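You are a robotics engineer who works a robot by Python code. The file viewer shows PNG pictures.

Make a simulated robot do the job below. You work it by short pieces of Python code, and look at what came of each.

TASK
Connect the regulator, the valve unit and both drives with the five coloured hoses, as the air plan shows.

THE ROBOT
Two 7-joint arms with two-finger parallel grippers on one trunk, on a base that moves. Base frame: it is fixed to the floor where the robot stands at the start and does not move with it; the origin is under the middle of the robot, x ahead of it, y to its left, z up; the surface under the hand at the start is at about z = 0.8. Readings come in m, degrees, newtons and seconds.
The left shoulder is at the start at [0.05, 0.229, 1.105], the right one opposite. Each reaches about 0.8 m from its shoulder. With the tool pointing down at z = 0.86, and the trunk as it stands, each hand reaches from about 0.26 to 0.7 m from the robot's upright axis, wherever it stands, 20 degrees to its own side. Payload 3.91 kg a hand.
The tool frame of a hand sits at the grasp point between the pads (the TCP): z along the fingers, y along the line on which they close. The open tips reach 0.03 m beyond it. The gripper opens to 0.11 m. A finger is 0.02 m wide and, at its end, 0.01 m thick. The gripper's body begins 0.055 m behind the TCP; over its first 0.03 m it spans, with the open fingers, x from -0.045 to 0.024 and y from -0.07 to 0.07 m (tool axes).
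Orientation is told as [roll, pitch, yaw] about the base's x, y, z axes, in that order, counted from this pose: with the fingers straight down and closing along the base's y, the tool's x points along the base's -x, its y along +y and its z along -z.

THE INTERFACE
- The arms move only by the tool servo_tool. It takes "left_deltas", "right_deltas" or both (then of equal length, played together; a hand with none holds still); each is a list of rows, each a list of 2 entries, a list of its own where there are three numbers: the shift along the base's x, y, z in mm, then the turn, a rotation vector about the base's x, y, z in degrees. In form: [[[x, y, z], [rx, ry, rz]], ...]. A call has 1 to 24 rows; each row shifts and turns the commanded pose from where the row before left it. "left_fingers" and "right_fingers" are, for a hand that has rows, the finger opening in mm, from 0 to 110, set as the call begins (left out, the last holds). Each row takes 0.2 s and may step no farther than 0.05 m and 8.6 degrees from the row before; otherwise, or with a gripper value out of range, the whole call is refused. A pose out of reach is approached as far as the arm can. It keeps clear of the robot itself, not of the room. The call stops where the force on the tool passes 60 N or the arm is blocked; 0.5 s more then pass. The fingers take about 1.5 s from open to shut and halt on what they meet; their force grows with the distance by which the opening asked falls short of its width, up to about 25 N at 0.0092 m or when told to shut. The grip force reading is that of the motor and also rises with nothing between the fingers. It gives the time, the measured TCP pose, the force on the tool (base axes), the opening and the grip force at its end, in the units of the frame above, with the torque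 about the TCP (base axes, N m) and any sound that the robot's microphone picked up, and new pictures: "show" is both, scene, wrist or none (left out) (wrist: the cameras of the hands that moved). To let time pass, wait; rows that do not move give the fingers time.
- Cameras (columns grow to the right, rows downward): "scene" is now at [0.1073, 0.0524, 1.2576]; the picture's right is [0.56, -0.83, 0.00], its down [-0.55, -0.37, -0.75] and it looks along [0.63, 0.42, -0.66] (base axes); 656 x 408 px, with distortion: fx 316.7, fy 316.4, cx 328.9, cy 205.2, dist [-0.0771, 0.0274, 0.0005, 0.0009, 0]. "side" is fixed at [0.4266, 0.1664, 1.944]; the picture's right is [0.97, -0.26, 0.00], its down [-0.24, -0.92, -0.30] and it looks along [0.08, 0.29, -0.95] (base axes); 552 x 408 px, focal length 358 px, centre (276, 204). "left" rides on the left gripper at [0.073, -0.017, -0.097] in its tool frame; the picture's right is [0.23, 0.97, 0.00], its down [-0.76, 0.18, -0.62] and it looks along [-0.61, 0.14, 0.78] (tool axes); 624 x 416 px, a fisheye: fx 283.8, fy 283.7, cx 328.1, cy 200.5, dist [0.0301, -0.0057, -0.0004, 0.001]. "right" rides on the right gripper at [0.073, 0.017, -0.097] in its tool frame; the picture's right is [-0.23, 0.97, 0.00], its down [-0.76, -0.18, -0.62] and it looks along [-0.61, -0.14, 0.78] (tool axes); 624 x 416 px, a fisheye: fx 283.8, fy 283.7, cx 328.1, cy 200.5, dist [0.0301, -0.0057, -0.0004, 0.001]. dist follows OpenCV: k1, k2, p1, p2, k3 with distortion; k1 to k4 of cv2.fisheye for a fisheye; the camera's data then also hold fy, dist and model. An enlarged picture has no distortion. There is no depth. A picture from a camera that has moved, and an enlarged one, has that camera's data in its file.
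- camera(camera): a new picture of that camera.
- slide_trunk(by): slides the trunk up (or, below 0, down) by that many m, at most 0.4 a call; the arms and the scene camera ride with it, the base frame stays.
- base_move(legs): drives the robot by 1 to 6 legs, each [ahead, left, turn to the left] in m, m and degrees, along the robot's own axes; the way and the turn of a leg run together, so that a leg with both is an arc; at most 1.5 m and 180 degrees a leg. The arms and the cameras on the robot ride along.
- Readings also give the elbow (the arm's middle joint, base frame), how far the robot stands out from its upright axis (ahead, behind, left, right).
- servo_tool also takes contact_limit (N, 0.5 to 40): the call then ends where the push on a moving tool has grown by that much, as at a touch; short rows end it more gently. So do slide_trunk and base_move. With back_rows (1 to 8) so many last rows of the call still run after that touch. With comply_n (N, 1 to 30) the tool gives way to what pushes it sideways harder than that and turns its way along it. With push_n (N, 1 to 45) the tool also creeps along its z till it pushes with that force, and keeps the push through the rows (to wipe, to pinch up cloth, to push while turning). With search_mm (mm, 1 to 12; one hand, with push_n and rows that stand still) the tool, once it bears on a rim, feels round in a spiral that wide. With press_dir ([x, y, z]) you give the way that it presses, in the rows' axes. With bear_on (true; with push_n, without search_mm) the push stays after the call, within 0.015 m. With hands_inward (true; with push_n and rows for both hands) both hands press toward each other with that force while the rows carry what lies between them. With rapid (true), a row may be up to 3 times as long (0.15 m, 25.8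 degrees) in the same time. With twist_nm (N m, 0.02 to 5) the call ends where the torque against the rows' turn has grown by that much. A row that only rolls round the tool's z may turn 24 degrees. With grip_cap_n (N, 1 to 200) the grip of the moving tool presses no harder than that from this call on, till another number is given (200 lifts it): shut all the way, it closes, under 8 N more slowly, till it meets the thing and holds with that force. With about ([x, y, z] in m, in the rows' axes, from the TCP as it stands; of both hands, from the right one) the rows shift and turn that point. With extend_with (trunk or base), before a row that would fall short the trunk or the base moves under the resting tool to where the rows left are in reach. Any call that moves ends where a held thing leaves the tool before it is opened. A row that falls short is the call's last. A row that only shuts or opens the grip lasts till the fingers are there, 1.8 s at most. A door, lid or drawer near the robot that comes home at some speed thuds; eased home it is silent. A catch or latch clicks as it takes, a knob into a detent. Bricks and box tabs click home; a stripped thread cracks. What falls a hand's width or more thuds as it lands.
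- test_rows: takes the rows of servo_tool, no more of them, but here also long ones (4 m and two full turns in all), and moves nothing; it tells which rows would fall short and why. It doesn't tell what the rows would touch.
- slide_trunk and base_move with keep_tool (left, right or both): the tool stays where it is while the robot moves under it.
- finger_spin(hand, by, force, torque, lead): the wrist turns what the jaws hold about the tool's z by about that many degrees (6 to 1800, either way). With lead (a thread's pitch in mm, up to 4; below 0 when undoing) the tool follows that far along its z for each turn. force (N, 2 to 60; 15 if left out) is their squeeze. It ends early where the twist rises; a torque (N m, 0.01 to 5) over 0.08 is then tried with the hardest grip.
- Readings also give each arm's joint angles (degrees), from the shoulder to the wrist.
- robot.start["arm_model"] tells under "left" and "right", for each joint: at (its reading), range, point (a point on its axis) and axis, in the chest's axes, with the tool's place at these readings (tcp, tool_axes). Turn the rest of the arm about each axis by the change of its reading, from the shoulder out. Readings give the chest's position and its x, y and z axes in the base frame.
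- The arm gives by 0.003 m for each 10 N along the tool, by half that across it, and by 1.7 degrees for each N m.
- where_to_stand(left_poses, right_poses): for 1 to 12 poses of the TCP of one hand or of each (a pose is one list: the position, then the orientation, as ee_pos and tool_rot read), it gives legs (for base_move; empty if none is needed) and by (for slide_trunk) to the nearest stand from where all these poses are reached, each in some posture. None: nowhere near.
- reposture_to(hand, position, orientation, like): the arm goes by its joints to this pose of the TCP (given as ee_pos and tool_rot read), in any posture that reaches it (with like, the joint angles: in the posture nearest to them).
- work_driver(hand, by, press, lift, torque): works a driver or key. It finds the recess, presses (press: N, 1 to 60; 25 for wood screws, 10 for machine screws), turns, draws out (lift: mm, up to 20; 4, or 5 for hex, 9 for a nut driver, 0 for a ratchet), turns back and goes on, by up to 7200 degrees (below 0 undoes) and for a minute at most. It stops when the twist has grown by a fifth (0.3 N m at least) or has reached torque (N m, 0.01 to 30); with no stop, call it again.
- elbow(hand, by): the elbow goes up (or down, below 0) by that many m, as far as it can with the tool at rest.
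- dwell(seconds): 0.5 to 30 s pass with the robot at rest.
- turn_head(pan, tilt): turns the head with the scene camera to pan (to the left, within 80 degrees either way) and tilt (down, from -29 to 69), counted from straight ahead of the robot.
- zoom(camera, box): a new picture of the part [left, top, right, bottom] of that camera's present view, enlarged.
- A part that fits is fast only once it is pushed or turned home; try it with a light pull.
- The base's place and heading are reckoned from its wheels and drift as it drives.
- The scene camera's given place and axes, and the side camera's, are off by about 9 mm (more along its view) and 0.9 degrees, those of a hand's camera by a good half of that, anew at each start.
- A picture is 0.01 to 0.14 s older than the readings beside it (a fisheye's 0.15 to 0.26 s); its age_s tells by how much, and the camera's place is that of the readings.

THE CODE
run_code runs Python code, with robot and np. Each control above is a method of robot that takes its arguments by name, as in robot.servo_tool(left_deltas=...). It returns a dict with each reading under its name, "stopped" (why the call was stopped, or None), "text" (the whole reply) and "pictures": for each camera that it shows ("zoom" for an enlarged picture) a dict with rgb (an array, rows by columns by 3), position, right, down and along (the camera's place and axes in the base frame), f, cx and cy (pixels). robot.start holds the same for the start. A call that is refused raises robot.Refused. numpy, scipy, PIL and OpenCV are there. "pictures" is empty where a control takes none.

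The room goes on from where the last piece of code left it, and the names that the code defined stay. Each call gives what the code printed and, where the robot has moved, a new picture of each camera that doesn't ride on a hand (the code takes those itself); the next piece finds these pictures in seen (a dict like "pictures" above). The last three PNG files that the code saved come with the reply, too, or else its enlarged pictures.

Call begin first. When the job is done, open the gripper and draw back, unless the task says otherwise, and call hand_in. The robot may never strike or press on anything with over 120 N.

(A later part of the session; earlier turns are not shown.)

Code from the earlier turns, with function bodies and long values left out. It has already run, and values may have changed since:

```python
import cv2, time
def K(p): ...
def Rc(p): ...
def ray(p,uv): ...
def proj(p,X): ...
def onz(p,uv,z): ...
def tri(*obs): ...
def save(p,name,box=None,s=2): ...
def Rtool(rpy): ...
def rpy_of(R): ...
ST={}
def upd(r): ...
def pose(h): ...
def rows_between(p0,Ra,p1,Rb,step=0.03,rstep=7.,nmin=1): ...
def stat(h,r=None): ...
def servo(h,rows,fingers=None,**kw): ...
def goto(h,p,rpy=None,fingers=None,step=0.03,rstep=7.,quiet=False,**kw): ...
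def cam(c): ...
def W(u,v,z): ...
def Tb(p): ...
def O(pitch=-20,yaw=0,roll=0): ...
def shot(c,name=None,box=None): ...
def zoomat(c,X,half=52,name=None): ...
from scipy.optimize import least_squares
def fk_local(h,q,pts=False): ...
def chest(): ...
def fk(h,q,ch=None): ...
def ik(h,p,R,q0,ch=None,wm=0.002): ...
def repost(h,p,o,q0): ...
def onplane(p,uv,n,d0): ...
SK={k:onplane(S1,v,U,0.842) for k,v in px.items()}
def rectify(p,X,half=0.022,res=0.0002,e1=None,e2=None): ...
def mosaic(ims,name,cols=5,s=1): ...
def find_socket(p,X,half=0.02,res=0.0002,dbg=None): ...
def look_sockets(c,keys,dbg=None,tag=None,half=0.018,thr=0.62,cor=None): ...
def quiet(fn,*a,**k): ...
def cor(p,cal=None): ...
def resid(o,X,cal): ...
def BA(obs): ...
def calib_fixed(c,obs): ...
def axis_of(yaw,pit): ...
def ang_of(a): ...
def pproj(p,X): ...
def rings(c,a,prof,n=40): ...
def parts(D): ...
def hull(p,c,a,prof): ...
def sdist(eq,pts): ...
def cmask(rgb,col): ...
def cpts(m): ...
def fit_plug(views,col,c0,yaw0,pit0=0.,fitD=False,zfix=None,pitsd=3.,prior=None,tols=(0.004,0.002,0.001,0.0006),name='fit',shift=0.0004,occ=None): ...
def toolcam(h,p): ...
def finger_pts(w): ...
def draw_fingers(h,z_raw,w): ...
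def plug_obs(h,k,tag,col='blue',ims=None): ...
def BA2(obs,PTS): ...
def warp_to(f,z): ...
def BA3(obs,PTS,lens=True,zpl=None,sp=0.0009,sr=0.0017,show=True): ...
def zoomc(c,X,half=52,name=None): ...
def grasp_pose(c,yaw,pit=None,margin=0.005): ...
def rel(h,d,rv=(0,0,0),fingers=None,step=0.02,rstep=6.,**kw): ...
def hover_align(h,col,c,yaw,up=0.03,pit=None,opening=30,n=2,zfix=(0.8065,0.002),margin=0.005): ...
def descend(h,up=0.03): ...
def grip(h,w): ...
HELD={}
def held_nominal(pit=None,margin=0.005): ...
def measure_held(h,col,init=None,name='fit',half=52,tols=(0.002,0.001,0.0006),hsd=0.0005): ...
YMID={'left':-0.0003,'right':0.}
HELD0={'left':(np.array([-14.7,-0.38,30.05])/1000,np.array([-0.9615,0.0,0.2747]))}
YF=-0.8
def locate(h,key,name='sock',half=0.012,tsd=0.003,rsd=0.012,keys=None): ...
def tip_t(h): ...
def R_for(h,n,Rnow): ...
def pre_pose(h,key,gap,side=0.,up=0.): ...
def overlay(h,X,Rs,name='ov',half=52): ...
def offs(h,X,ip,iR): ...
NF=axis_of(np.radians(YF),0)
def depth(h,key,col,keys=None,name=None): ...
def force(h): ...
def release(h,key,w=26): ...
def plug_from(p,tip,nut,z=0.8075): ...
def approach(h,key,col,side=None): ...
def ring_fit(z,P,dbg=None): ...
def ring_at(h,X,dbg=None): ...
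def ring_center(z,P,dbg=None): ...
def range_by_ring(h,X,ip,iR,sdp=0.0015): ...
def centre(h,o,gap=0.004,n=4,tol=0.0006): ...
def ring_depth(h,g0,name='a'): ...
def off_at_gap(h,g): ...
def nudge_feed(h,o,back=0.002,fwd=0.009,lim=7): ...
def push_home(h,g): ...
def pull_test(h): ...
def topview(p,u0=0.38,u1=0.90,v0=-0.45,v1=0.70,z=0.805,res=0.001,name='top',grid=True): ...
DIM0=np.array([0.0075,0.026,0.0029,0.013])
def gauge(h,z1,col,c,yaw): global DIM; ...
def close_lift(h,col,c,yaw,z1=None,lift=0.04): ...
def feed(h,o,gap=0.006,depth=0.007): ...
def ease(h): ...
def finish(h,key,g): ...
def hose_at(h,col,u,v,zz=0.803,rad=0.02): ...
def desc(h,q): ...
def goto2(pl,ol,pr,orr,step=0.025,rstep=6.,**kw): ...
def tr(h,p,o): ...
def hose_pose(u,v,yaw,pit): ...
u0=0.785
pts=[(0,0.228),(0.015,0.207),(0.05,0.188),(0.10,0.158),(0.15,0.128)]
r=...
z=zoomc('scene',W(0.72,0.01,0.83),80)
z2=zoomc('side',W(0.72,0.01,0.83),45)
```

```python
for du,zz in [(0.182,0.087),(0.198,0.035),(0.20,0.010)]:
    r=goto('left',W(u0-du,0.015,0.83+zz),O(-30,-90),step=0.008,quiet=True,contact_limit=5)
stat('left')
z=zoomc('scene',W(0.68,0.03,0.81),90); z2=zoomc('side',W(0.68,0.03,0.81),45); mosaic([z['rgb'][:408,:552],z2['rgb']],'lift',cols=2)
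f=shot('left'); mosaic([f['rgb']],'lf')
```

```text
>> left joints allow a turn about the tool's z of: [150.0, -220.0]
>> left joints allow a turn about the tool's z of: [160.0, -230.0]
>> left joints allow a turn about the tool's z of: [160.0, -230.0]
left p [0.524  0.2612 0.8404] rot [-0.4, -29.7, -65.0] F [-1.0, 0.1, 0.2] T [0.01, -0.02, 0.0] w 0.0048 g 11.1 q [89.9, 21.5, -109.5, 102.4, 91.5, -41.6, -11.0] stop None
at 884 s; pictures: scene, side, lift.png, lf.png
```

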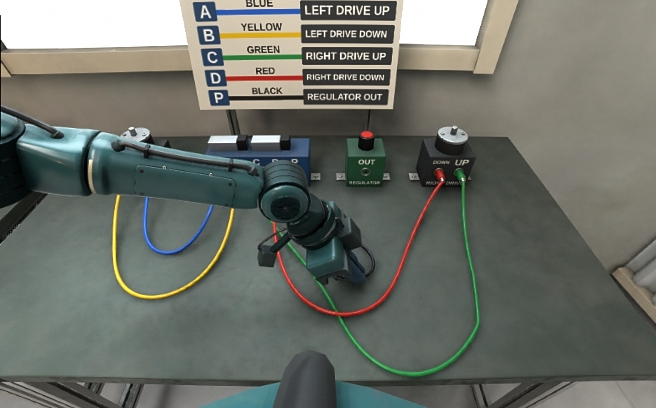

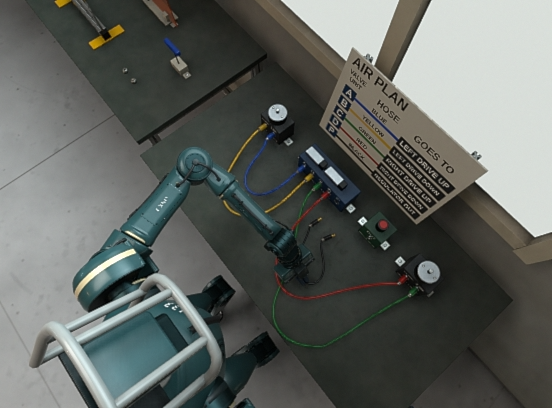

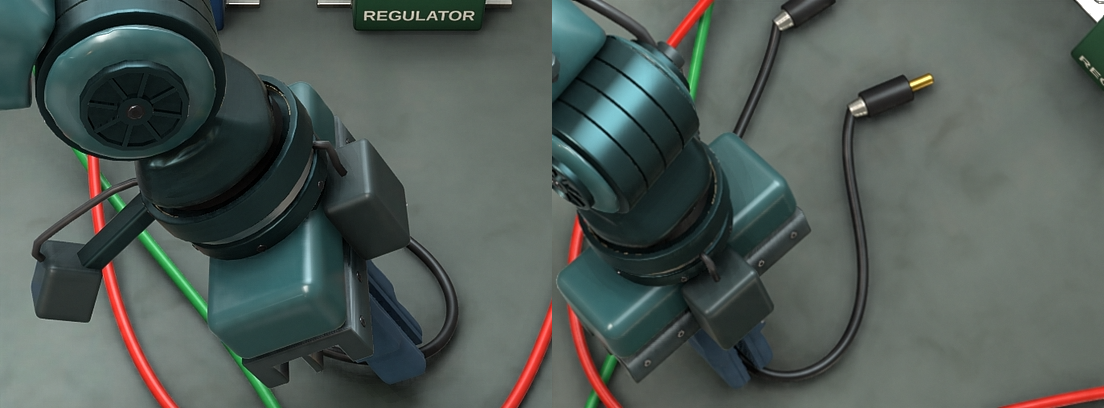

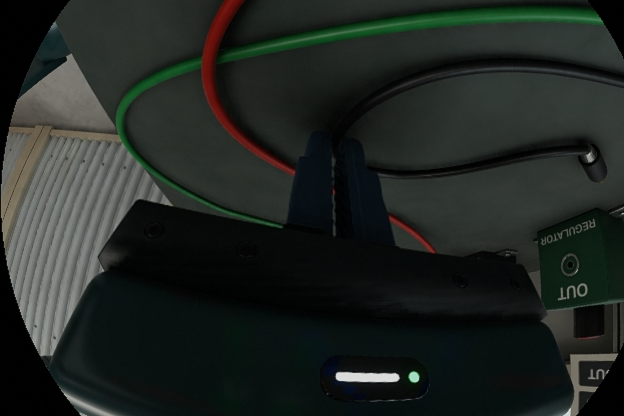

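```python
r=quiet(rel,'left',[0,0,-0.007],step=0.002,contact_limit=3)
servo('left',[[[0,0,0],[0,0,0]]],28,grip_cap_n=200); robot.dwell(seconds=0.5)
r=quiet(rel,'left',[0,0,0.04],step=0.006); stat('left')
r=goto('left',W(0.60,0.05,0.98),O(-25,-70))
r=goto('left',W(0.62,0.33,1.03),O(-17,0))
topview(cor(shot('scene')),0.48,0.90,-0.16,0.24,0.806,0.0005)
z2=zoomc('side',W(0.72,0.04,0.81),35); topview(cor(z2),0.56,0.84,-0.08,0.20,0.8075,0.0004,name='tb')
out=look_sockets('scene',['P','OUT'],cor=cor)
for k,o in out.items(): print(k,Tb(o['P']-SK[k])*1000)
```

```text
>> left joints allow a turn about the tool's z of: [160.0, -230.0]
left p [0.524  0.2608 0.8729] rot [-0.3, -29.7, -65.0] F [0.1, -0.7, 0.0] T [0.01, 0.0, 0.0] w 0.0277 g 0.0 q [93.2, 22.8, -106.2, 104.7, 94.7, -45.4, -10.5] stop None
>> left joints allow a turn about the tool's z of: [180.0, -200.0]
left p [0.5221 0.2994 0.9802] rot [0.2, -25.0, -44.9] F [0.0, 0.6, 0.1] T [0.0, 0.0, 0.01] w 0.0277 g 0.0 q [109.8, 27.1, -103.1, 110.4, 99.5, -56.2, 13.2] stop None
>> left joints allow a turn about the tool's z of: [220.0, -120.0]
left p [0.4211 0.5612 1.0312] rot [-0.3, -16.9, 25.2] F [-0.8, 0.3, 0.3] T [0.0, 0.0, 0.03] w 0.0277 g 0.1 q [127.4, 62.3, -113.3, 117.7, 96.1, -81.3, 53.9] stop None
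P [ 0.     -5.4744  1.9943]
OUT [-0.     -5.2656  1.0884]
at 893 s; pictures: scene, side, top.png, tb.png
```

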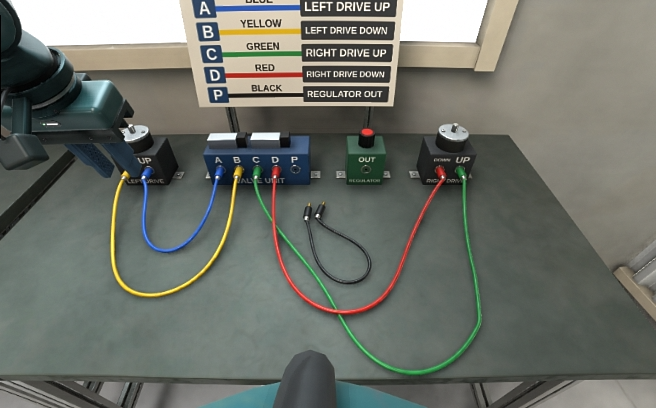

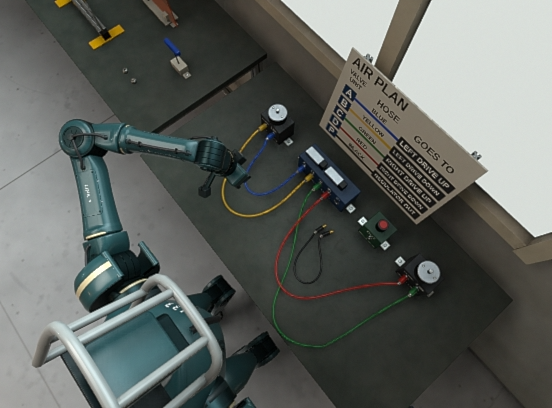

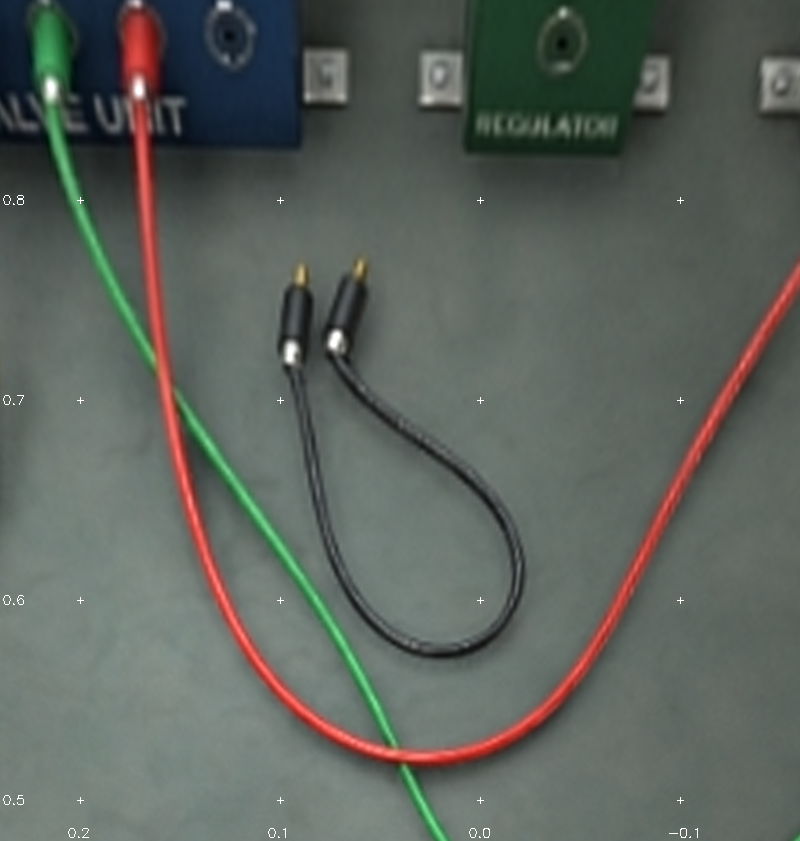

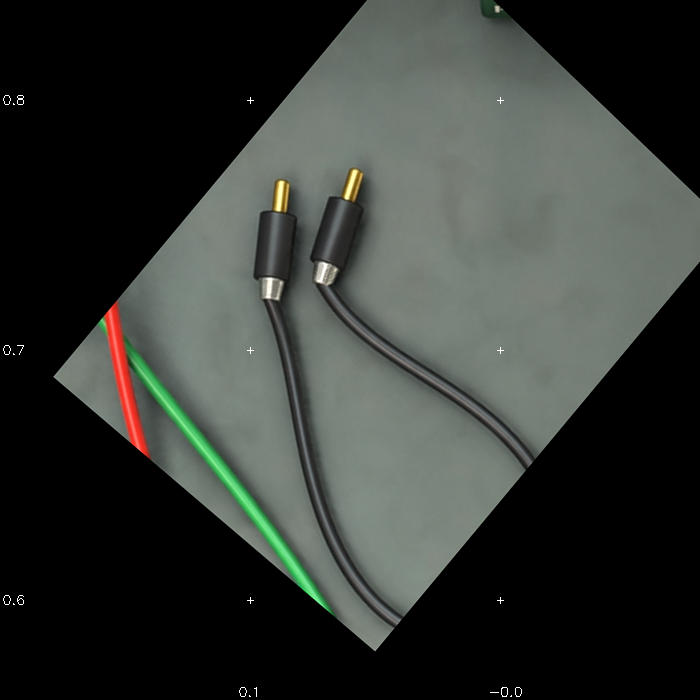

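```python
SK_old={k:v.copy() for k,v in SK.items()}
for k in SK: SK[k]=SK[k]+W(0,-0.0043,0)
DIM=DIM0.copy()
cb=W(0.761,0.059,0.8075); yb=-16
p,o=grasp_pose(cb,yb); print(tr('right',p,o))
goto('right',W(0.66,-0.10,1.0),O(-17,-8),fingers=24)
goto('right',p+[0,0,.08],o)
goto('right',p+[0,0,.03],o,contact_limit=5)
z=zoomc('right',cb-0.008*axis_of(np.radians(yb),0),62)
hsv=cv2.cvtColor(cv2.GaussianBlur(z['rgb'],(0,0),0.8),cv2.COLOR_RGB2HSV)
mosaic([z['rgb'],np.dstack([np.clip(hsv[...,2].astype(int)*2,0,255).astype(np.uint8)]*3),np.dstack([cmask(z['rgb'],'black')*255]*3)],'m',cols=3)
```

```text
every row is in reach
>> right joints allow a turn about the tool's z of: [100.0, -240.0]
right p [0.6394 0.19   1.    ] rot [-0.1, -16.8, 17.2] F [0.1, 0.4, 0.3] T [0.02, 0.01, 0.02] w 0.0238 g 0.1 q [86.5, 39.0, -71.2, 107.2, 75.6, -101.8, 70.9] stop None
>> right joints allow a turn about the tool's z of: [130.0, -250.0]
right p [0.6432 0.3705 0.9125] rot [-0.2, -17.4, 8.9] F [0.2, 0.4, 0.1] T [0.02, 0.01, -0.02] w 0.0238 g 0.0 q [81.5, 5.4, -79.0, 71.1, 61.6, -93.5, 77.9] stop None
>> right joints allow a turn about the tool's z of: [130.0, -250.0]
right p [0.6416 0.3706 0.8641] rot [0.3, -16.8, 9.0] F [1.2, -0.2, -0.4] T [0.03, 0.01, -0.02] w 0.0238 g 0.0 q [77.4, 5.5, -82.0, 70.1, 59.4, -88.3, 78.6] stop None
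at 899 s; pictures: scene, side, m.png
```

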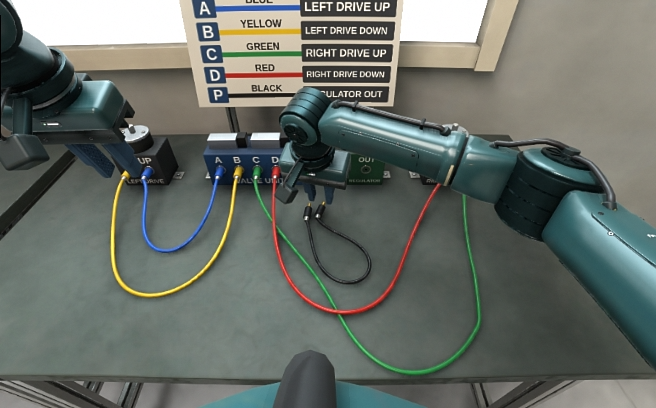

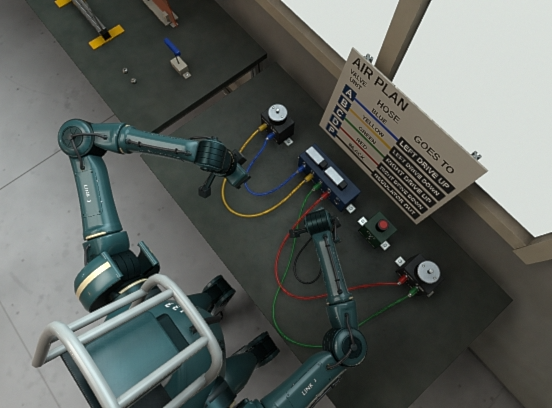

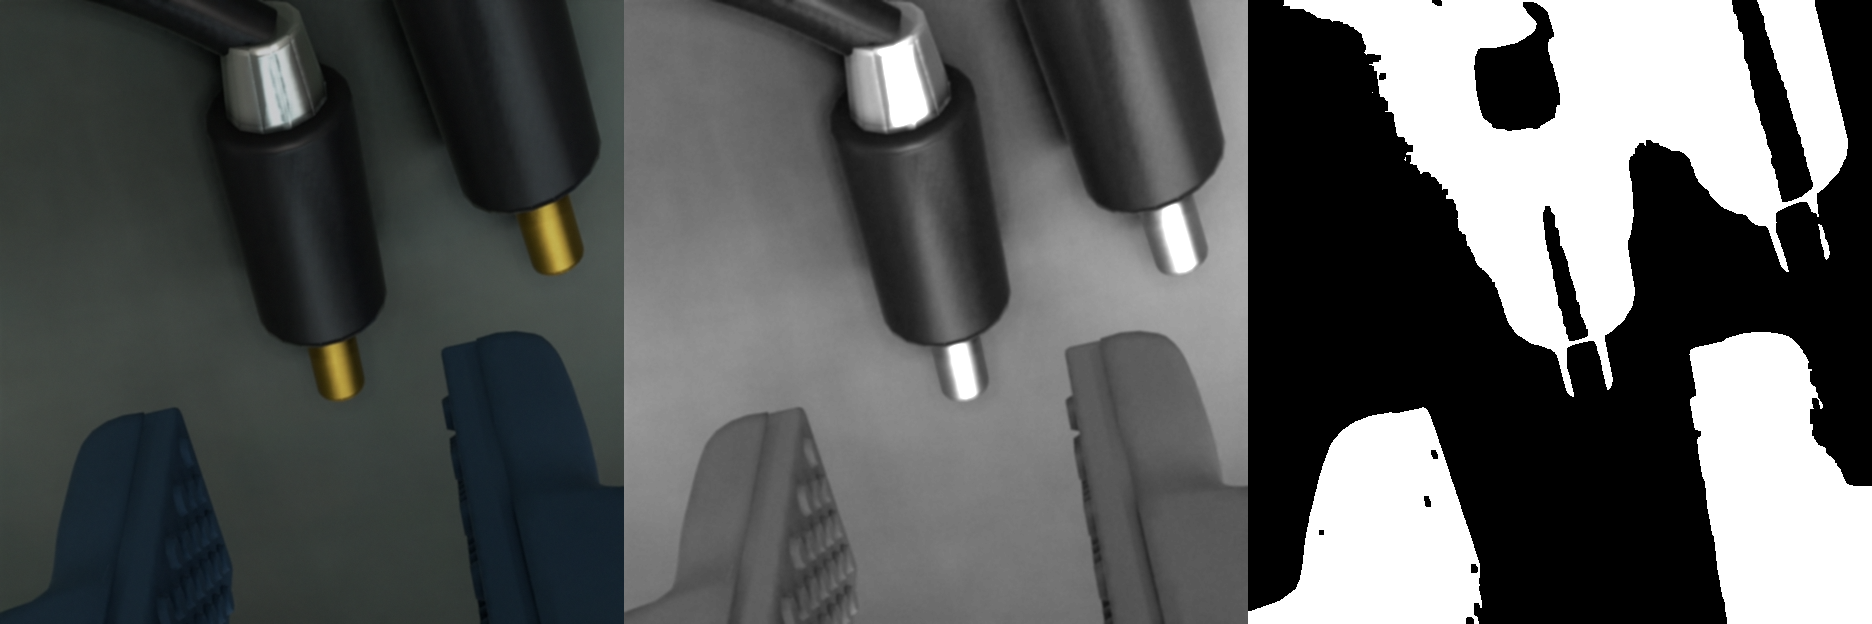

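```python
_cmask0=cmask
def cmask(rgb,col):
    if col!='black': return _cmask0(rgb,col)
    g=cv2.GaussianBlur(np.log(rgb.astype(np.float32)+12),(0,0),1.6)
    dx=np.dstack([cv2.Sobel(g[...,i],cv2.CV_32F,1,0) for i in range(3)]); dy=np.dstack([cv2.Sobel(g[...,i],cv2.CV_32F,0,1) for i in range(3)])
    k=np.argmax(dx*dx+dy*dy,axis=2)[...,None]
    dx=np.take_along_axis(dx,k,2)[...,0]; dy=np.take_along_axis(dy,k,2)[...,0]
    e=cv2.Canny((dx*1000).astype(np.int16),(dy*1000).astype(np.int16),CAN[0],CAN[1],L2gradient=True)
    return (e>0).astype(np.uint8)
CAN=(130,260)
c,a,_=fit_plug([z],'black',cb,yb,0,shift=1e-5,zfix=(0.8095,0.001),pitsd=2.,tols=(0.005,0.003,0.0015,0.0007),name='fit')
mosaic([np.dstack([cmask(z['rgb'],'black')*255]*3)],'m')
```

```text
plug face [0.7517 0.0637 0.8071] yaw,pitch -17.9 3.2 D [ 7.5 26.   2.9 13. ] shifts [-0. -0.] n [(653, 24)]
at 899 s; pictures: fit.png, m.png
```

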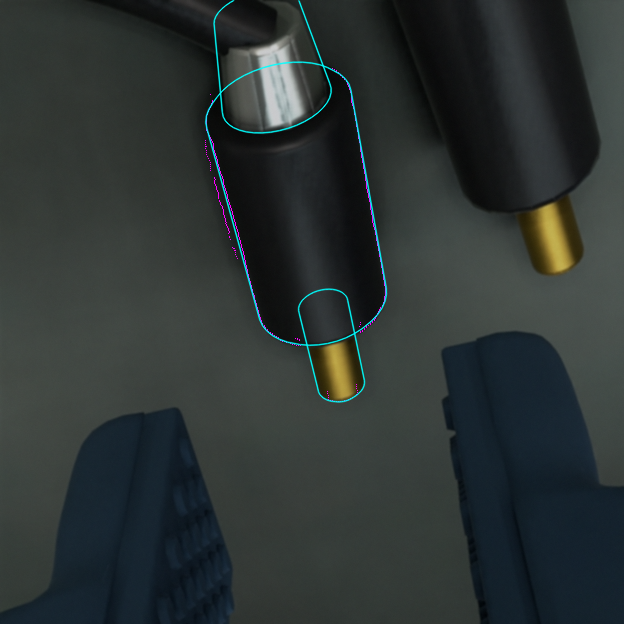

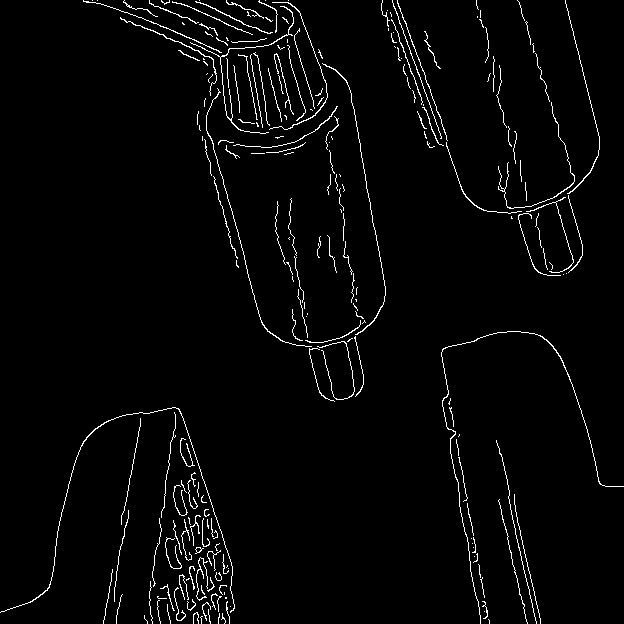

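```python
CAN=(220,420)
cb,yb=c,ang_of(a)[0]
cb,yb=hover_align('right','black',cb,yb,zfix=(0.8090,0.0005),opening=22,n=3)
def footprint(h,cb,yb,w,zz=0.8085):
    z=zoomc(h,cb,90); u,v,_=Tb(cb); res=0.0002
    im=topview(z,u-0.06,u+0.04,v-0.05,v+0.05,z=zz,res=res,name=None,grid=False).copy()
    p,o=grasp_pose(cb,yb); R=Rtool(o)
    for sgn in(1,-1):
        P=[Tb(p+R@np.array([x,sgn*y,0.03])) for x,y in[(-0.01,w/2),(0.01,w/2),(0.01,w/2+0.01),(-0.01,w/2+0.01)]]
        cv2.polylines(im,[np.array([[(v+0.05-q[1])/res,(u+0.04-q[0])/res] for q in P]).astype(np.int32)],True,(255,255,0),1)
    mosaic([im],'tv')
footprint('right',cb,yb,0.022)
```

```text
>> right joints allow a turn about the tool's z of: [120.0, -260.0]
plug face [0.7511 0.0636 0.8086] yaw,pitch -17.6 2.7 D [ 7.5 26.   2.9 13. ] shifts [-0. -0.] n [(491, 33)]
corr [ 0.3058 -3.2156  2.2423] [ 0.2451 -0.0767  0.592 ]
plug face [0.7517 0.0611 0.8097] yaw,pitch -17.7 3.2 D [ 7.5 26.   2.9 13. ] shifts [0. 0.] n [(496, 25)]
corr [-0.058  -1.8359 -0.7277] [-0.3232 -0.1813  0.044 ]
plug face [0.7508 0.0616 0.808 ] yaw,pitch -17.2 3.4 D [ 7.5 26.   2.9 13. ] shifts [-0. -0.] n [(502, 22)]
corr [-0.8884  1.3168  0.8115] [-0.0422  0.3018 -0.1526]
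right p [0.6317 0.3707 0.8637] rot [-0.2, -17.0, 7.3] F [0.4, 0.1, 0.7] T [0.0, -0.03, 0.0] w 0.0218 g 0.1 q [77.1, 5.4, -82.0, 72.0, 58.8, -90.1, 81.8] stop None
at 902 s; pictures: scene, side, fit.png, tv.png
```

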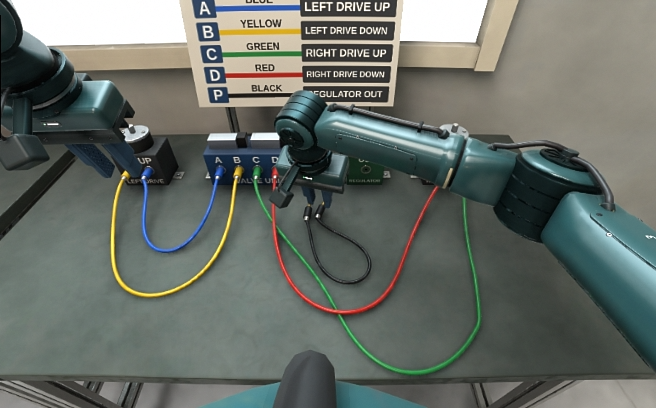

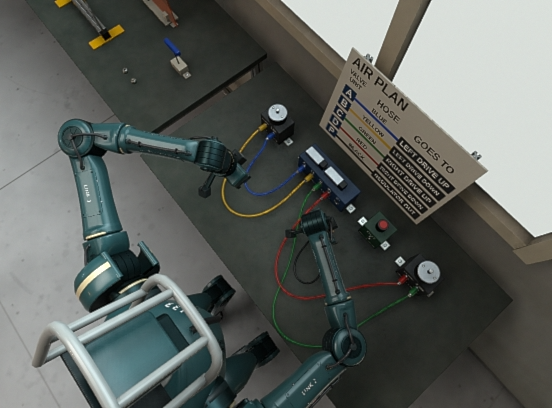

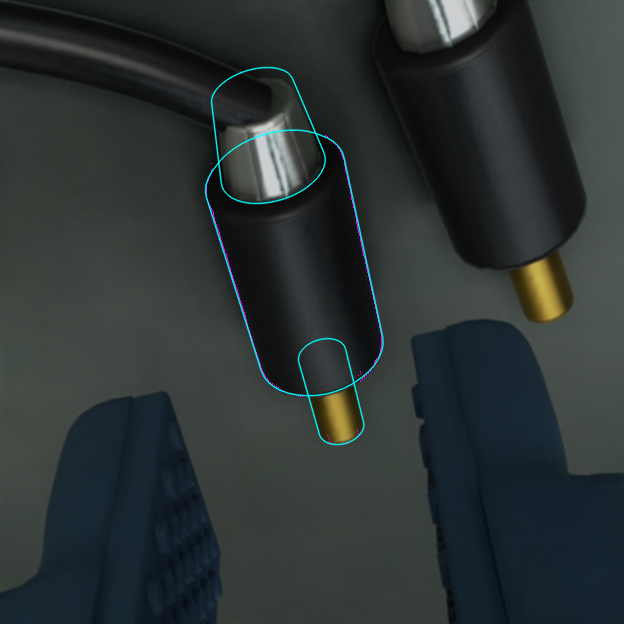

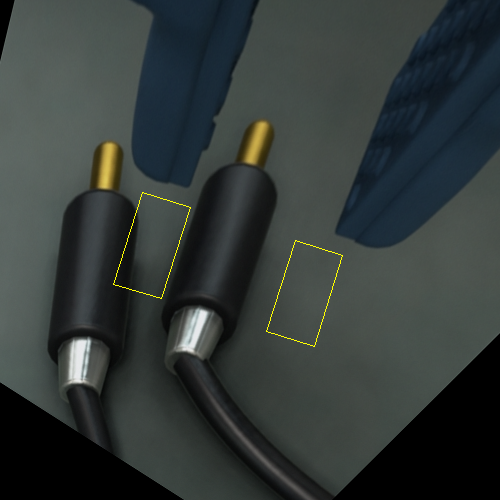

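```python
quiet(rel,'right',W(0,-0.001,-0.014),step=0.005)
r=quiet(rel,'right',[0,0,-0.018],step=0.001,contact_limit=4); print(r['stopped'],ST['right_ee_pos'],ST['right_contact_force'])
quiet(rel,'right',[0,0,0.001]); stat('right')
z1=zoomc('right',cb,62)
c2,a2,_=fit_plug([z1],'black',cb,yb,0,shift=1e-5,zfix=(0.8085,0.0005),pitsd=2.,tols=(0.004,0.002,0.0012,0.0007),name='fit')
p,o=grasp_pose(c2,ang_of(a2)[0]); print('err',Tb(p-z1['ip'])*1000)
```

```text
stopped in row 9 (right hand): the force on the tool changed by as much as was asked; the commanded pose now lies on the row's line, as far along as the tool got [0.6319, 0.3694, 0.845] [1.0, -0.3, 1.0]
right p [0.6311 0.3707 0.8476] rot [-0.2, -17.0, 7.3] F [0.3, 0.1, 0.2] T [0.01, -0.02, 0.02] w 0.0219 g 0.0 q [75.3, 5.2, -82.7, 71.1, 57.4, -88.4, 81.7] stop None
plug face [0.753  0.0635 0.8093] yaw,pitch -17.5 3.3 D [ 7.5 26.   2.9 13. ] shifts [0. 0.] n [(496, 50)]
err [  1.2367   1.1499 -13.3821]
at 906 s; pictures: scene, side, fit.png
```

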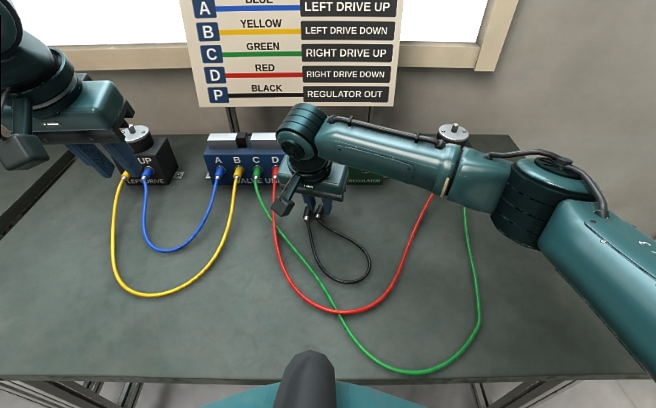

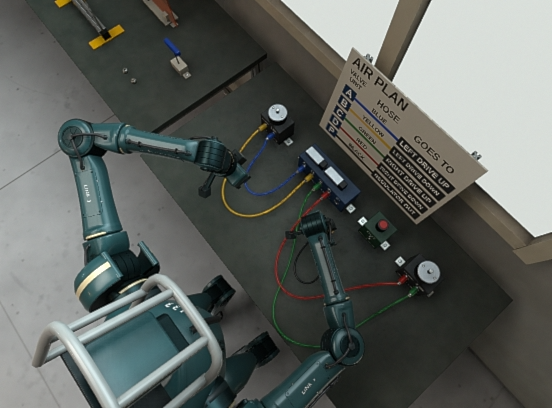

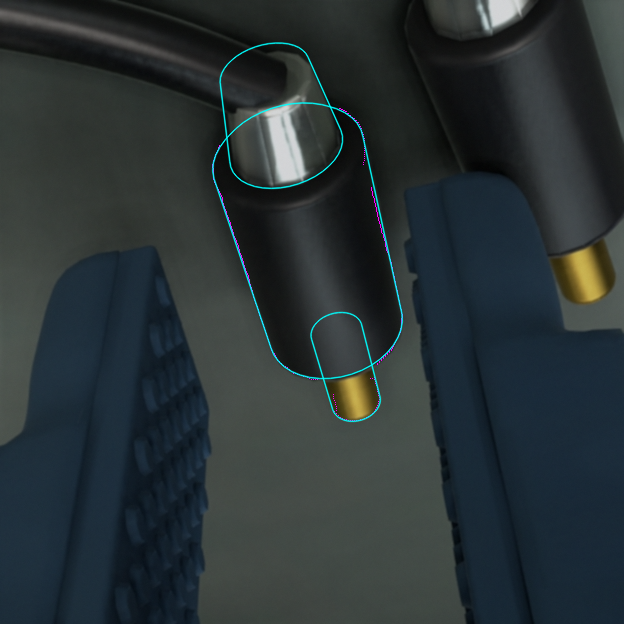

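```python
quiet(rel,'right',[0,0,0.025],step=0.008)
p,o=hose_pose(0.668,0.052,10,-17)
goto('right',p+[0,0,0.03],o,fingers=0)
quiet(grip,'right',0)
z=zoomc('right',W(0.69,0.055,0.803),110); u,v=0.69,0.055; res=0.00025
im=topview(z,u-0.06,u+0.09,v-0.07,v+0.07,z=0.803,res=res,name=None,grid=False).copy(); R=Rtool(o)
P=[Tb(p+R@np.array([x,y,0.03])) for x,y in[(-0.01,-0.011),(0.01,-0.011),(0.01,0.011),(-0.01,0.011)]]
cv2.polylines(im,[np.array([[(v+0.07-q[1])/res,(u+0.09-q[0])/res] for q in P]).astype(np.int32)],True,(255,255,0),1); mosaic([im],'tv')
```

```text
>> right joints allow a turn about the tool's z of: [160.0, -240.0]
right p [0.5824 0.3299 0.8619] rot [-0.2, -17.1, 35.3] F [0.2, -0.6, -0.1] T [-0.02, 0.03, 0.07] w 0.0 g 19.4 q [75.7, 17.9, -83.5, 95.3, 61.1, -86.1, 65.2] stop None
at 908 s; pictures: scene, side, tv.png
```

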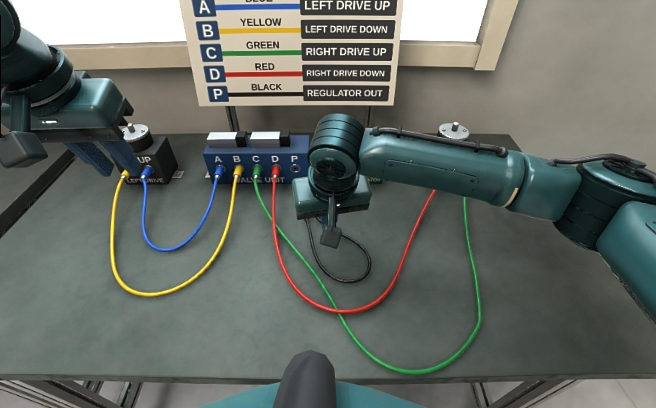

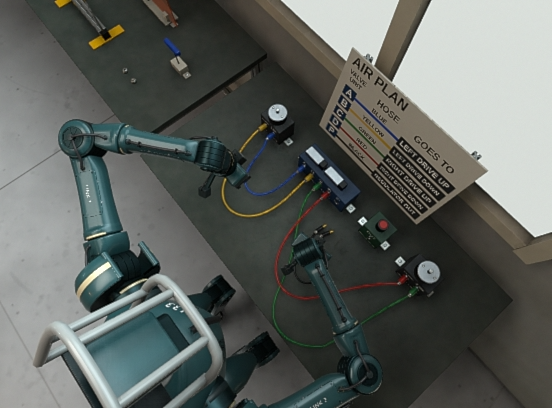

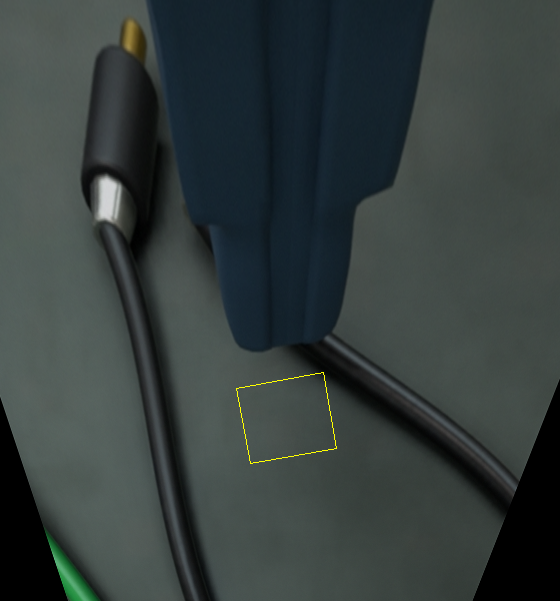

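```python
quiet(rel,'right',W(0.002,0.007,-0.02),step=0.006,contact_limit=4)
r=quiet(rel,'right',[0,0,-0.012],step=0.001,contact_limit=3); print(r['stopped'],ST['right_ee_pos']); quiet(rel,'right',[0,0,0.001])
for w,dv in[(25,-0.003),(45,-0.008),(65,-0.010),(80,-0.008)]:
    servo('right',[[list(W(0.001,dv,0)*1000/3),[0,0,0]]]*3,w)
stat('right')
z2=zoomc('side',W(0.72,0.04,0.81),35); im1=topview(cor(z2),0.56,0.84,-0.08,0.20,0.8075,0.0005,name=None)
servo('right',[[[0,0,0],[0,0,0]]]*3,50); servo('right',[[[0,0,0],[0,0,0]]]*3,26)
quiet(rel,'right',[0,0,0.04],step=0.008)
goto('right',W(0.62,-0.14,0.96),O(-17,0))
z2=zoomc('side',W(0.72,0.04,0.81),35); im2=topview(cor(z2),0.56,0.84,-0.08,0.20,0.8075,0.0005,name=None); mosaic([im1,im2],'tb')
```

```text
stopped in row 12 (right hand): the force on the tool changed by as much as was asked; the commanded pose now lies on the row's line, as far along as the tool got [0.5806, 0.3359, 0.8333]
>> right joints allow a turn about the tool's z of: [160.0, -240.0]
>> right joints allow a turn about the tool's z of: [160.0, -240.0]
>> right joints allow a turn about the tool's z of: [160.0, -240.0]
>> right joints allow a turn about the tool's z of: [160.0, -240.0]
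right p [0.597  0.3103 0.8335] rot [0.0, -16.9, 35.2] F [0.2, -0.8, 0.1] T [-0.03, 0.0, -0.01] w 0.0798 g 0.2 q [72.5, 21.2, -84.3, 95.3, 58.7, -82.9, 63.0] stop None
>> right joints allow a turn about the tool's z of: [160.0, -240.0]
>> right joints allow a turn about the tool's z of: [160.0, -240.0]
>> right joints allow a turn about the tool's z of: [110.0, -230.0]
right p [0.6196 0.1352 0.9599] rot [0.1, -17.3, 24.9] F [-0.4, -0.1, -0.1] T [-0.05, -0.01, 0.01] w 0.026 g 0.2 q [80.2, 52.3, -70.8, 120.3, 74.7, -95.4, 63.7] stop None
at 923 s; pictures: scene, side, tb.png
```

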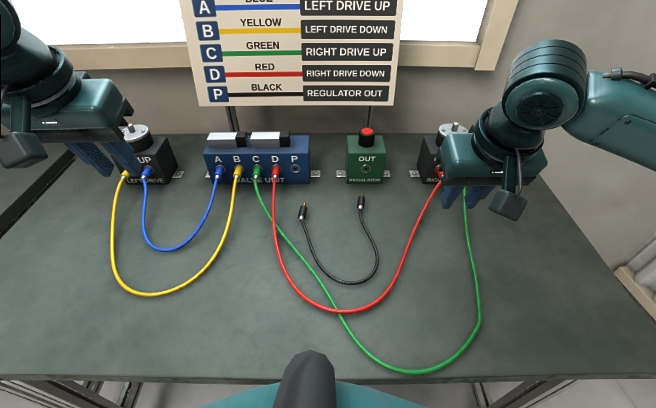

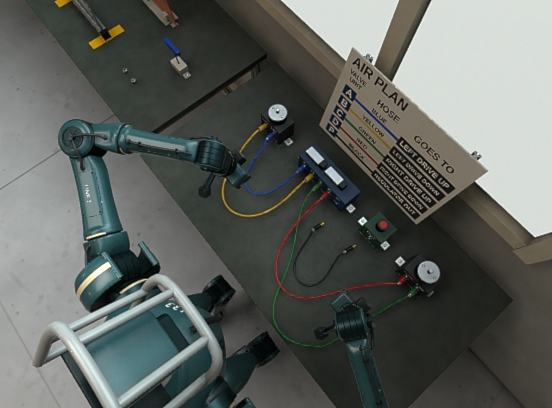

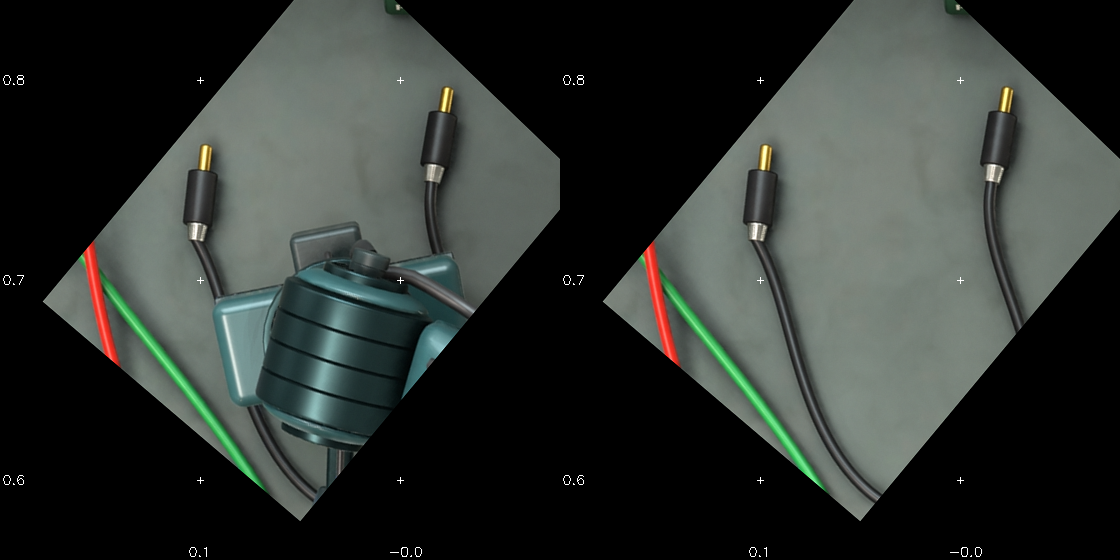

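```python
DIM=DIM0.copy()
cb=W(0.777,-0.020,0.8075); yb=-9
p,o=grasp_pose(cb,yb)
goto('right',p+[0,0,.09]-0.02*NF,o,fingers=28)
cb,yb=hover_align('right','black',cb,yb,zfix=(0.8090,0.0005),opening=28,n=3)
```

```text
>> right joints allow a turn about the tool's z of: [120.0, -240.0]
right p [0.6725 0.2953 0.9243] rot [-0.2, -16.8, 16.2] F [0.0, 0.1, 0.4] T [-0.02, -0.06, -0.01] w 0.0282 g 0.0 q [82.7, 20.6, -78.2, 84.0, 66.3, -92.7, 68.6] stop None
>> right joints allow a turn about the tool's z of: [150.0, -240.0]
plug face [ 0.7751 -0.0205  0.8085] yaw,pitch -10.2 3.2 D [ 7.5 26.   2.9 13. ] shifts [-0. -0.] n [(507, 21)]
corr [-3.2078  0.3719  1.3667] [ 0.2109 -0.055  -1.2461]
plug face [ 0.7735 -0.0205  0.8092] yaw,pitch -10.6 3.6 D [ 7.5 26.   2.9 13. ] shifts [0. 0.] n [(502, 23)]
corr [-1.9068  0.421  -0.3644] [-0.5188  0.0125 -0.2449]
plug face [ 0.7739 -0.02    0.8081] yaw,pitch -10.1 2.9 D [ 7.5 26.   2.9 13. ] shifts [-0. -0.] n [(496, 19)]
corr [0.323  0.0456 1.1849] [ 0.1152 -0.1945  0.3201]
right p [0.6859 0.3024 0.8642] rot [-0.1, -16.8, 14.7] F [0.1, -0.1, 0.5] T [-0.05, -0.02, 0.0] w 0.0282 g 0.0 q [76.7, 18.8, -80.9, 78.3, 61.0, -85.7, 68.1] stop None
at 927 s; pictures: scene, side, fit.png
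```

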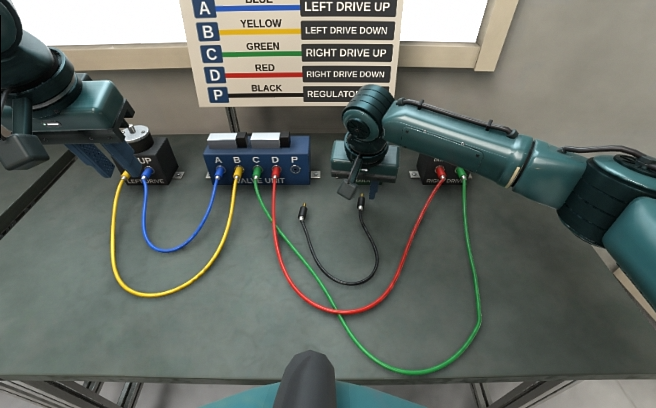

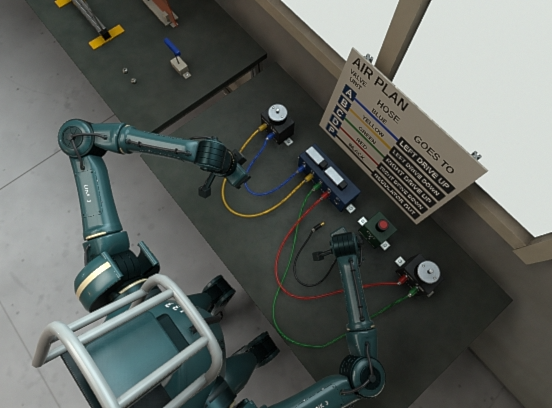

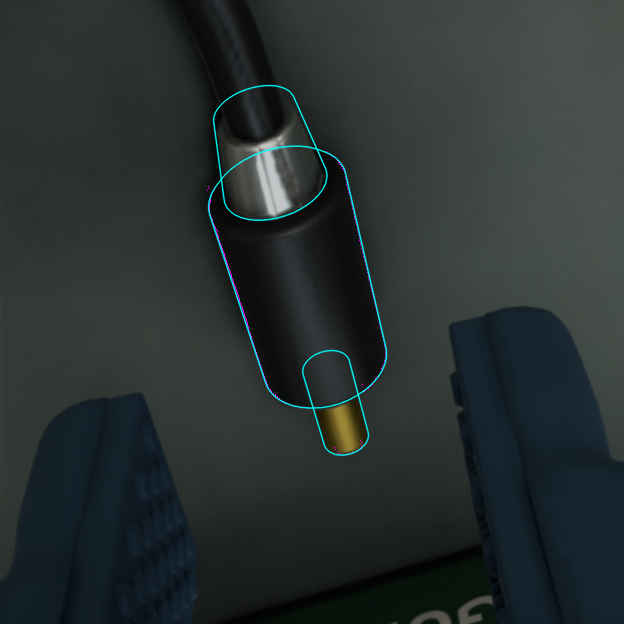

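```python
descend('right')
close_lift('right','black',cb,yb,lift=0.035)
```

```text
touch 0.8305 [0.2, -0.1, 0.1]
right p [0.6854 0.3033 0.8328] rot [-0.1, -16.7, 14.7] F [0.1, -0.7, -0.3] T [-0.01, -0.02, -0.02] w 0.028 g 0.0 q [73.7, 18.2, -81.9, 76.7, 58.6, -82.9, 68.1] stop None
plug face [ 0.7752 -0.0193  0.8097] yaw,pitch -10.0 2.3 D [ 7.5 26.   2.9 13. ] shifts [0. 0.] n [(528, 44)]
scale 0.993 in tool [-16.4527  -0.3304  27.3092] [-0.9679  0.0064  0.251 ]
w 0.0138
>> right joints allow a turn about the tool's z of: [150.0, -240.0]
right p [0.6855 0.3037 0.8684] rot [-0.1, -16.7, 14.7] F [0.1, -0.2, -0.9] T [0.0, -0.01, 0.03] w 0.0138 g 25.0 q [76.4, 18.5, -79.8, 78.3, 60.5, -86.7, 67.8] stop None
held face [-14.8924  -0.1814  26.9892] axis [-0.9739  0.0102  0.2268] tip [-27.468   -0.0498  29.9181] yaw,pitch -9.8 3.7
at 934 s; pictures: scene, side, pre.png, held.png
```

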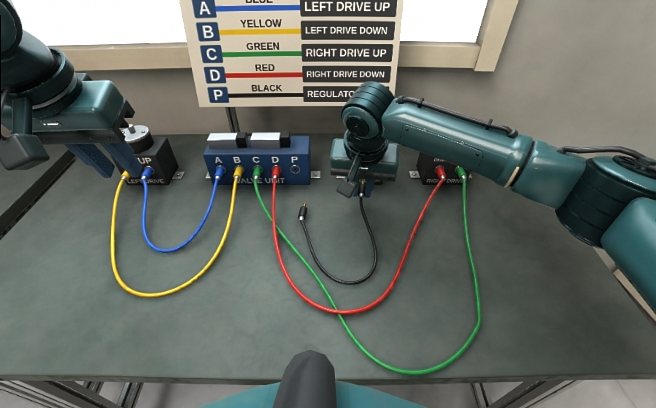

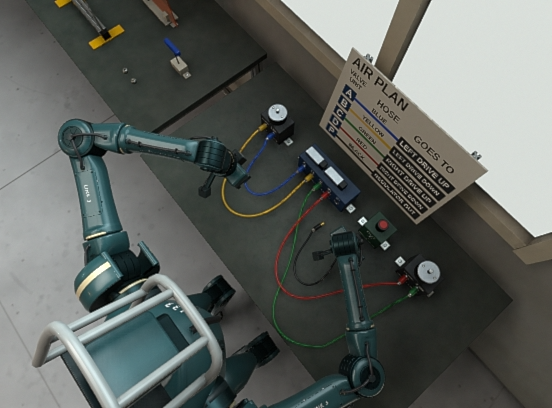

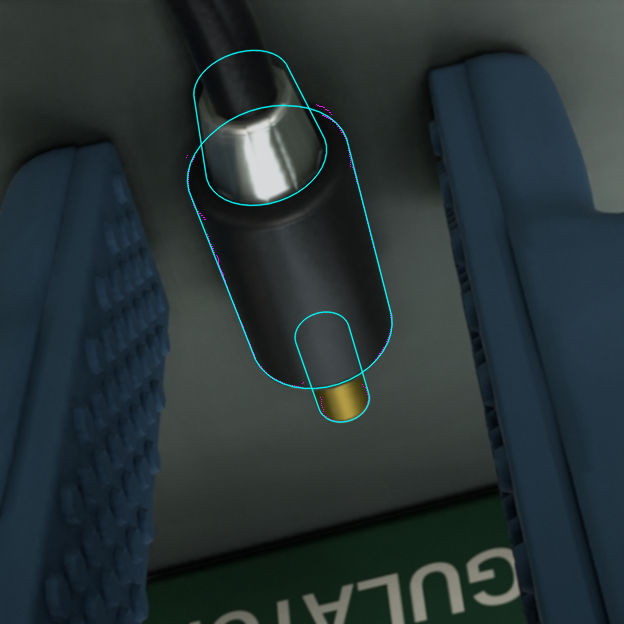

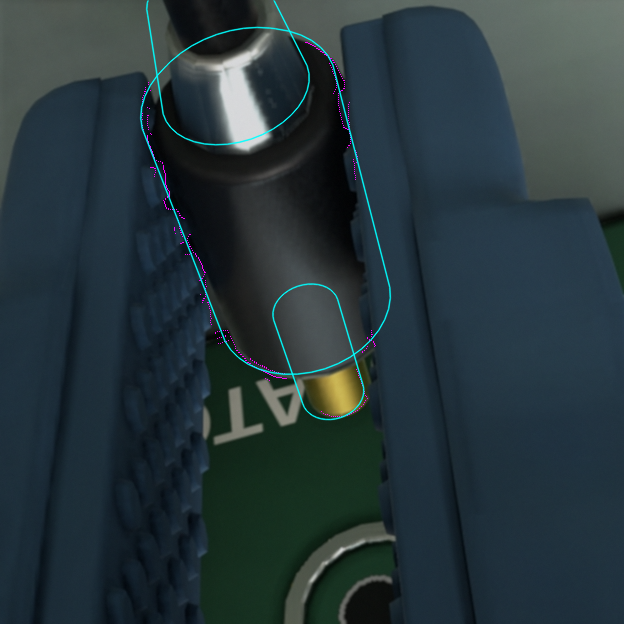

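```python
_measure_held0=measure_held
def measure_pin(h,name='held',half=52):
    ct,at=HELD[h]; c0,a0=HELD0[h]; tp,tR=pose(h); z=zoomc(h,tp+tR@(ct-0.003*at),half); tp,tR=z['ip'],z['iR']
    ys,xs=np.nonzero(cmask(z['rgb'],'black')); E=np.c_[xs,ys].astype(float)
    nrm=np.cross(a0,[0,1,0]); ey=np.array([0,1.,0]); P=parts(DIM)
    hsv=cv2.cvtColor(cv2.GaussianBlur(z['rgb'],(0,0),1.0),cv2.COLOR_RGB2HSV).astype(int)
    gold=cv2.dilate(((hsv[...,0]>=12)&(hsv[...,0]<=35)&(hsv[...,1]>70)&(hsv[...,2]>40)).astype(np.uint8),np.ones((7,7),np.uint8))
    fing=cv2.dilate(((hsv[...,0]>=96)&(hsv[...,0]<=108)&(hsv[...,1]>90)).astype(np.uint8),np.ones((5,5),np.uint8)) if False else None
    isg=gold[ys,xs]>0
    def un(x): return tp+tR@(c0+x[0]*a0+x[1]*ey+x[2]*nrm),tR@a0
    x=np.array([(ct-c0)@a0,0,0.])
    for tol in(0.0015,0.001,0.0006,0.0004):
        c,a=un(x); mpp=((c-z['position'])@z['along'])/z['f']; hs={k:hull(z,c,a,P[k])[1] for k in P}
        dp=sdist(hs['pin'],E)*mpp; db=sdist(hs['body'],E)*mpp
        g=E[(np.abs(dp)<tol)&(db>0.0008)&isg]
        q0=proj(z,c); q1=proj(z,c+0.01*a); d=(q1-q0)/np.linalg.norm(q1-q0); al=(E-q0)@d*mpp; lat=np.abs(np.cross(d,E-q0))*mpp
        b=E[(np.abs(db)<tol)&(al>0.002)&(lat<0.0055)&(dp>0.0005)]
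        def f(x):
            c,a=un(x); r=np.r_[sdist(hull(z,c,a,P['pin'])[1],g)*1.5,sdist(hull(z,c,a,P['body'])[1],b) if len(b) else []]*mpp/(tol/3)
            return np.r_[np.sign(r)*np.sqrt(np.log1p(r*r))*0.35,x[0]/0.003,x[1]/0.001,x[2]/0.0002]
        x=least_squares(f,x,x_scale=0.001).x
    c,a=un(x); HELD[h]=(tR.T@(c-tp),a0.copy()); im=z['rgb'].copy()
    for q in np.r_[b,g].astype(int): im[q[1],q[0]]=(255,0,255)
    for k,pr in P.items(): cv2.polylines(im,[(hull(z,c,a,pr)[0]*16).astype(np.int32)],True,(0,255,255),1,cv2.LINE_AA,4)
    if name: mosaic([im],name)
    print('pin fit',x*1000,'face',HELD[h][0]*1000,'tip',(HELD[h][0]+DIM[3]*a0)*1000,'n',len(g),len(b),'yaw,pitch %.1f %.1f'%ang_of(a)); return z,c,a
def measure_held(h,col,init=None,name='fit',**kw):
    if col=='black':
        if init is not None: HELD[h]=init
        return measure_pin(h,name)
    return _measure_held0(h,col,init,name,**kw)
c0,a0=HELD0['right']; t=np.radians(16.7); a1=np.array([-np.cos(t),0,np.sin(t)]); a1=(a1*2+a0)/np.linalg.norm(a1*2+a0)
HELD0['right']=(c0-0.013*a0+0.013*a1,a1); print(HELD0['right'],YMID)
measure_held('right','black',HELD0['right'],name='held');
```

```text
(array([-0.0164,  0.    ,  0.0276]), array([-0.9614,  0.    ,  0.2753])) {'left': -0.0003, 'right': 0.0}
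pin fit [-0.637   0.4251 -0.0117] face [-15.7526   0.4258  27.4618] tip [-28.166    0.4258  31.0162] n 141 88 yaw,pitch -10.3 0.8
at 934 s; pictures: held.png
```

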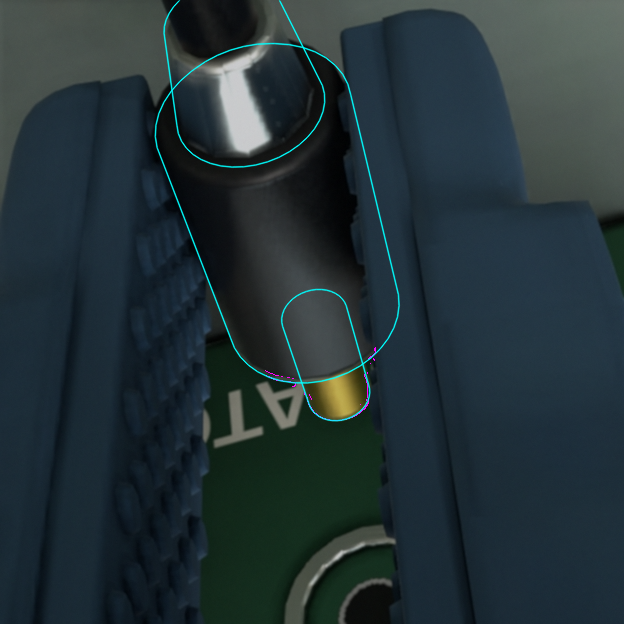

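```python
goto('right',W(0.752,-0.028,0.875),O(-16.5,YF))
o=approach('right','OUT','black',side=0.005)
```

```text
>> right joints allow a turn about the tool's z of: [160.0, -230.0]
right p [0.6929 0.2918 0.8744] rot [-0.2, -17.0, 23.7] F [-0.2, 0.0, 0.1] T [0.02, -0.04, 0.02] w 0.0138 g 25.2 q [76.7, 21.9, -79.0, 80.5, 62.5, -84.7, 57.6] stop None
>> right joints allow a turn about the tool's z of: [160.0, -220.0]
right p [0.7154 0.3049 0.8672] rot [-0.1, -15.8, 24.7] F [0.3, -0.2, 0.6] T [-0.01, 0.03, 0.02] w 0.0138 g 25.1 q [76.9, 18.0, -78.7, 70.9, 63.4, -82.8, 51.4] stop None
pin fit [-0.7823  0.7238 -0.0208] face [-15.6057   0.7205  27.4272] tip [-28.0191   0.7205  30.9816] n 152 66 yaw,pitch -0.3 -0.3
locate OUT shift [-0.3  0.8  0.5] sd [1.5 0.2 0.9] rot [ 0.02 -0.    0.07] {'P': [-0.06, 0.02], 'OUT': [-0.0, -0.0]}
tip->socket [12.4538 -5.8266  2.6257]
at 937 s; pictures: scene, side, held.png, sock.png, ov.png
```

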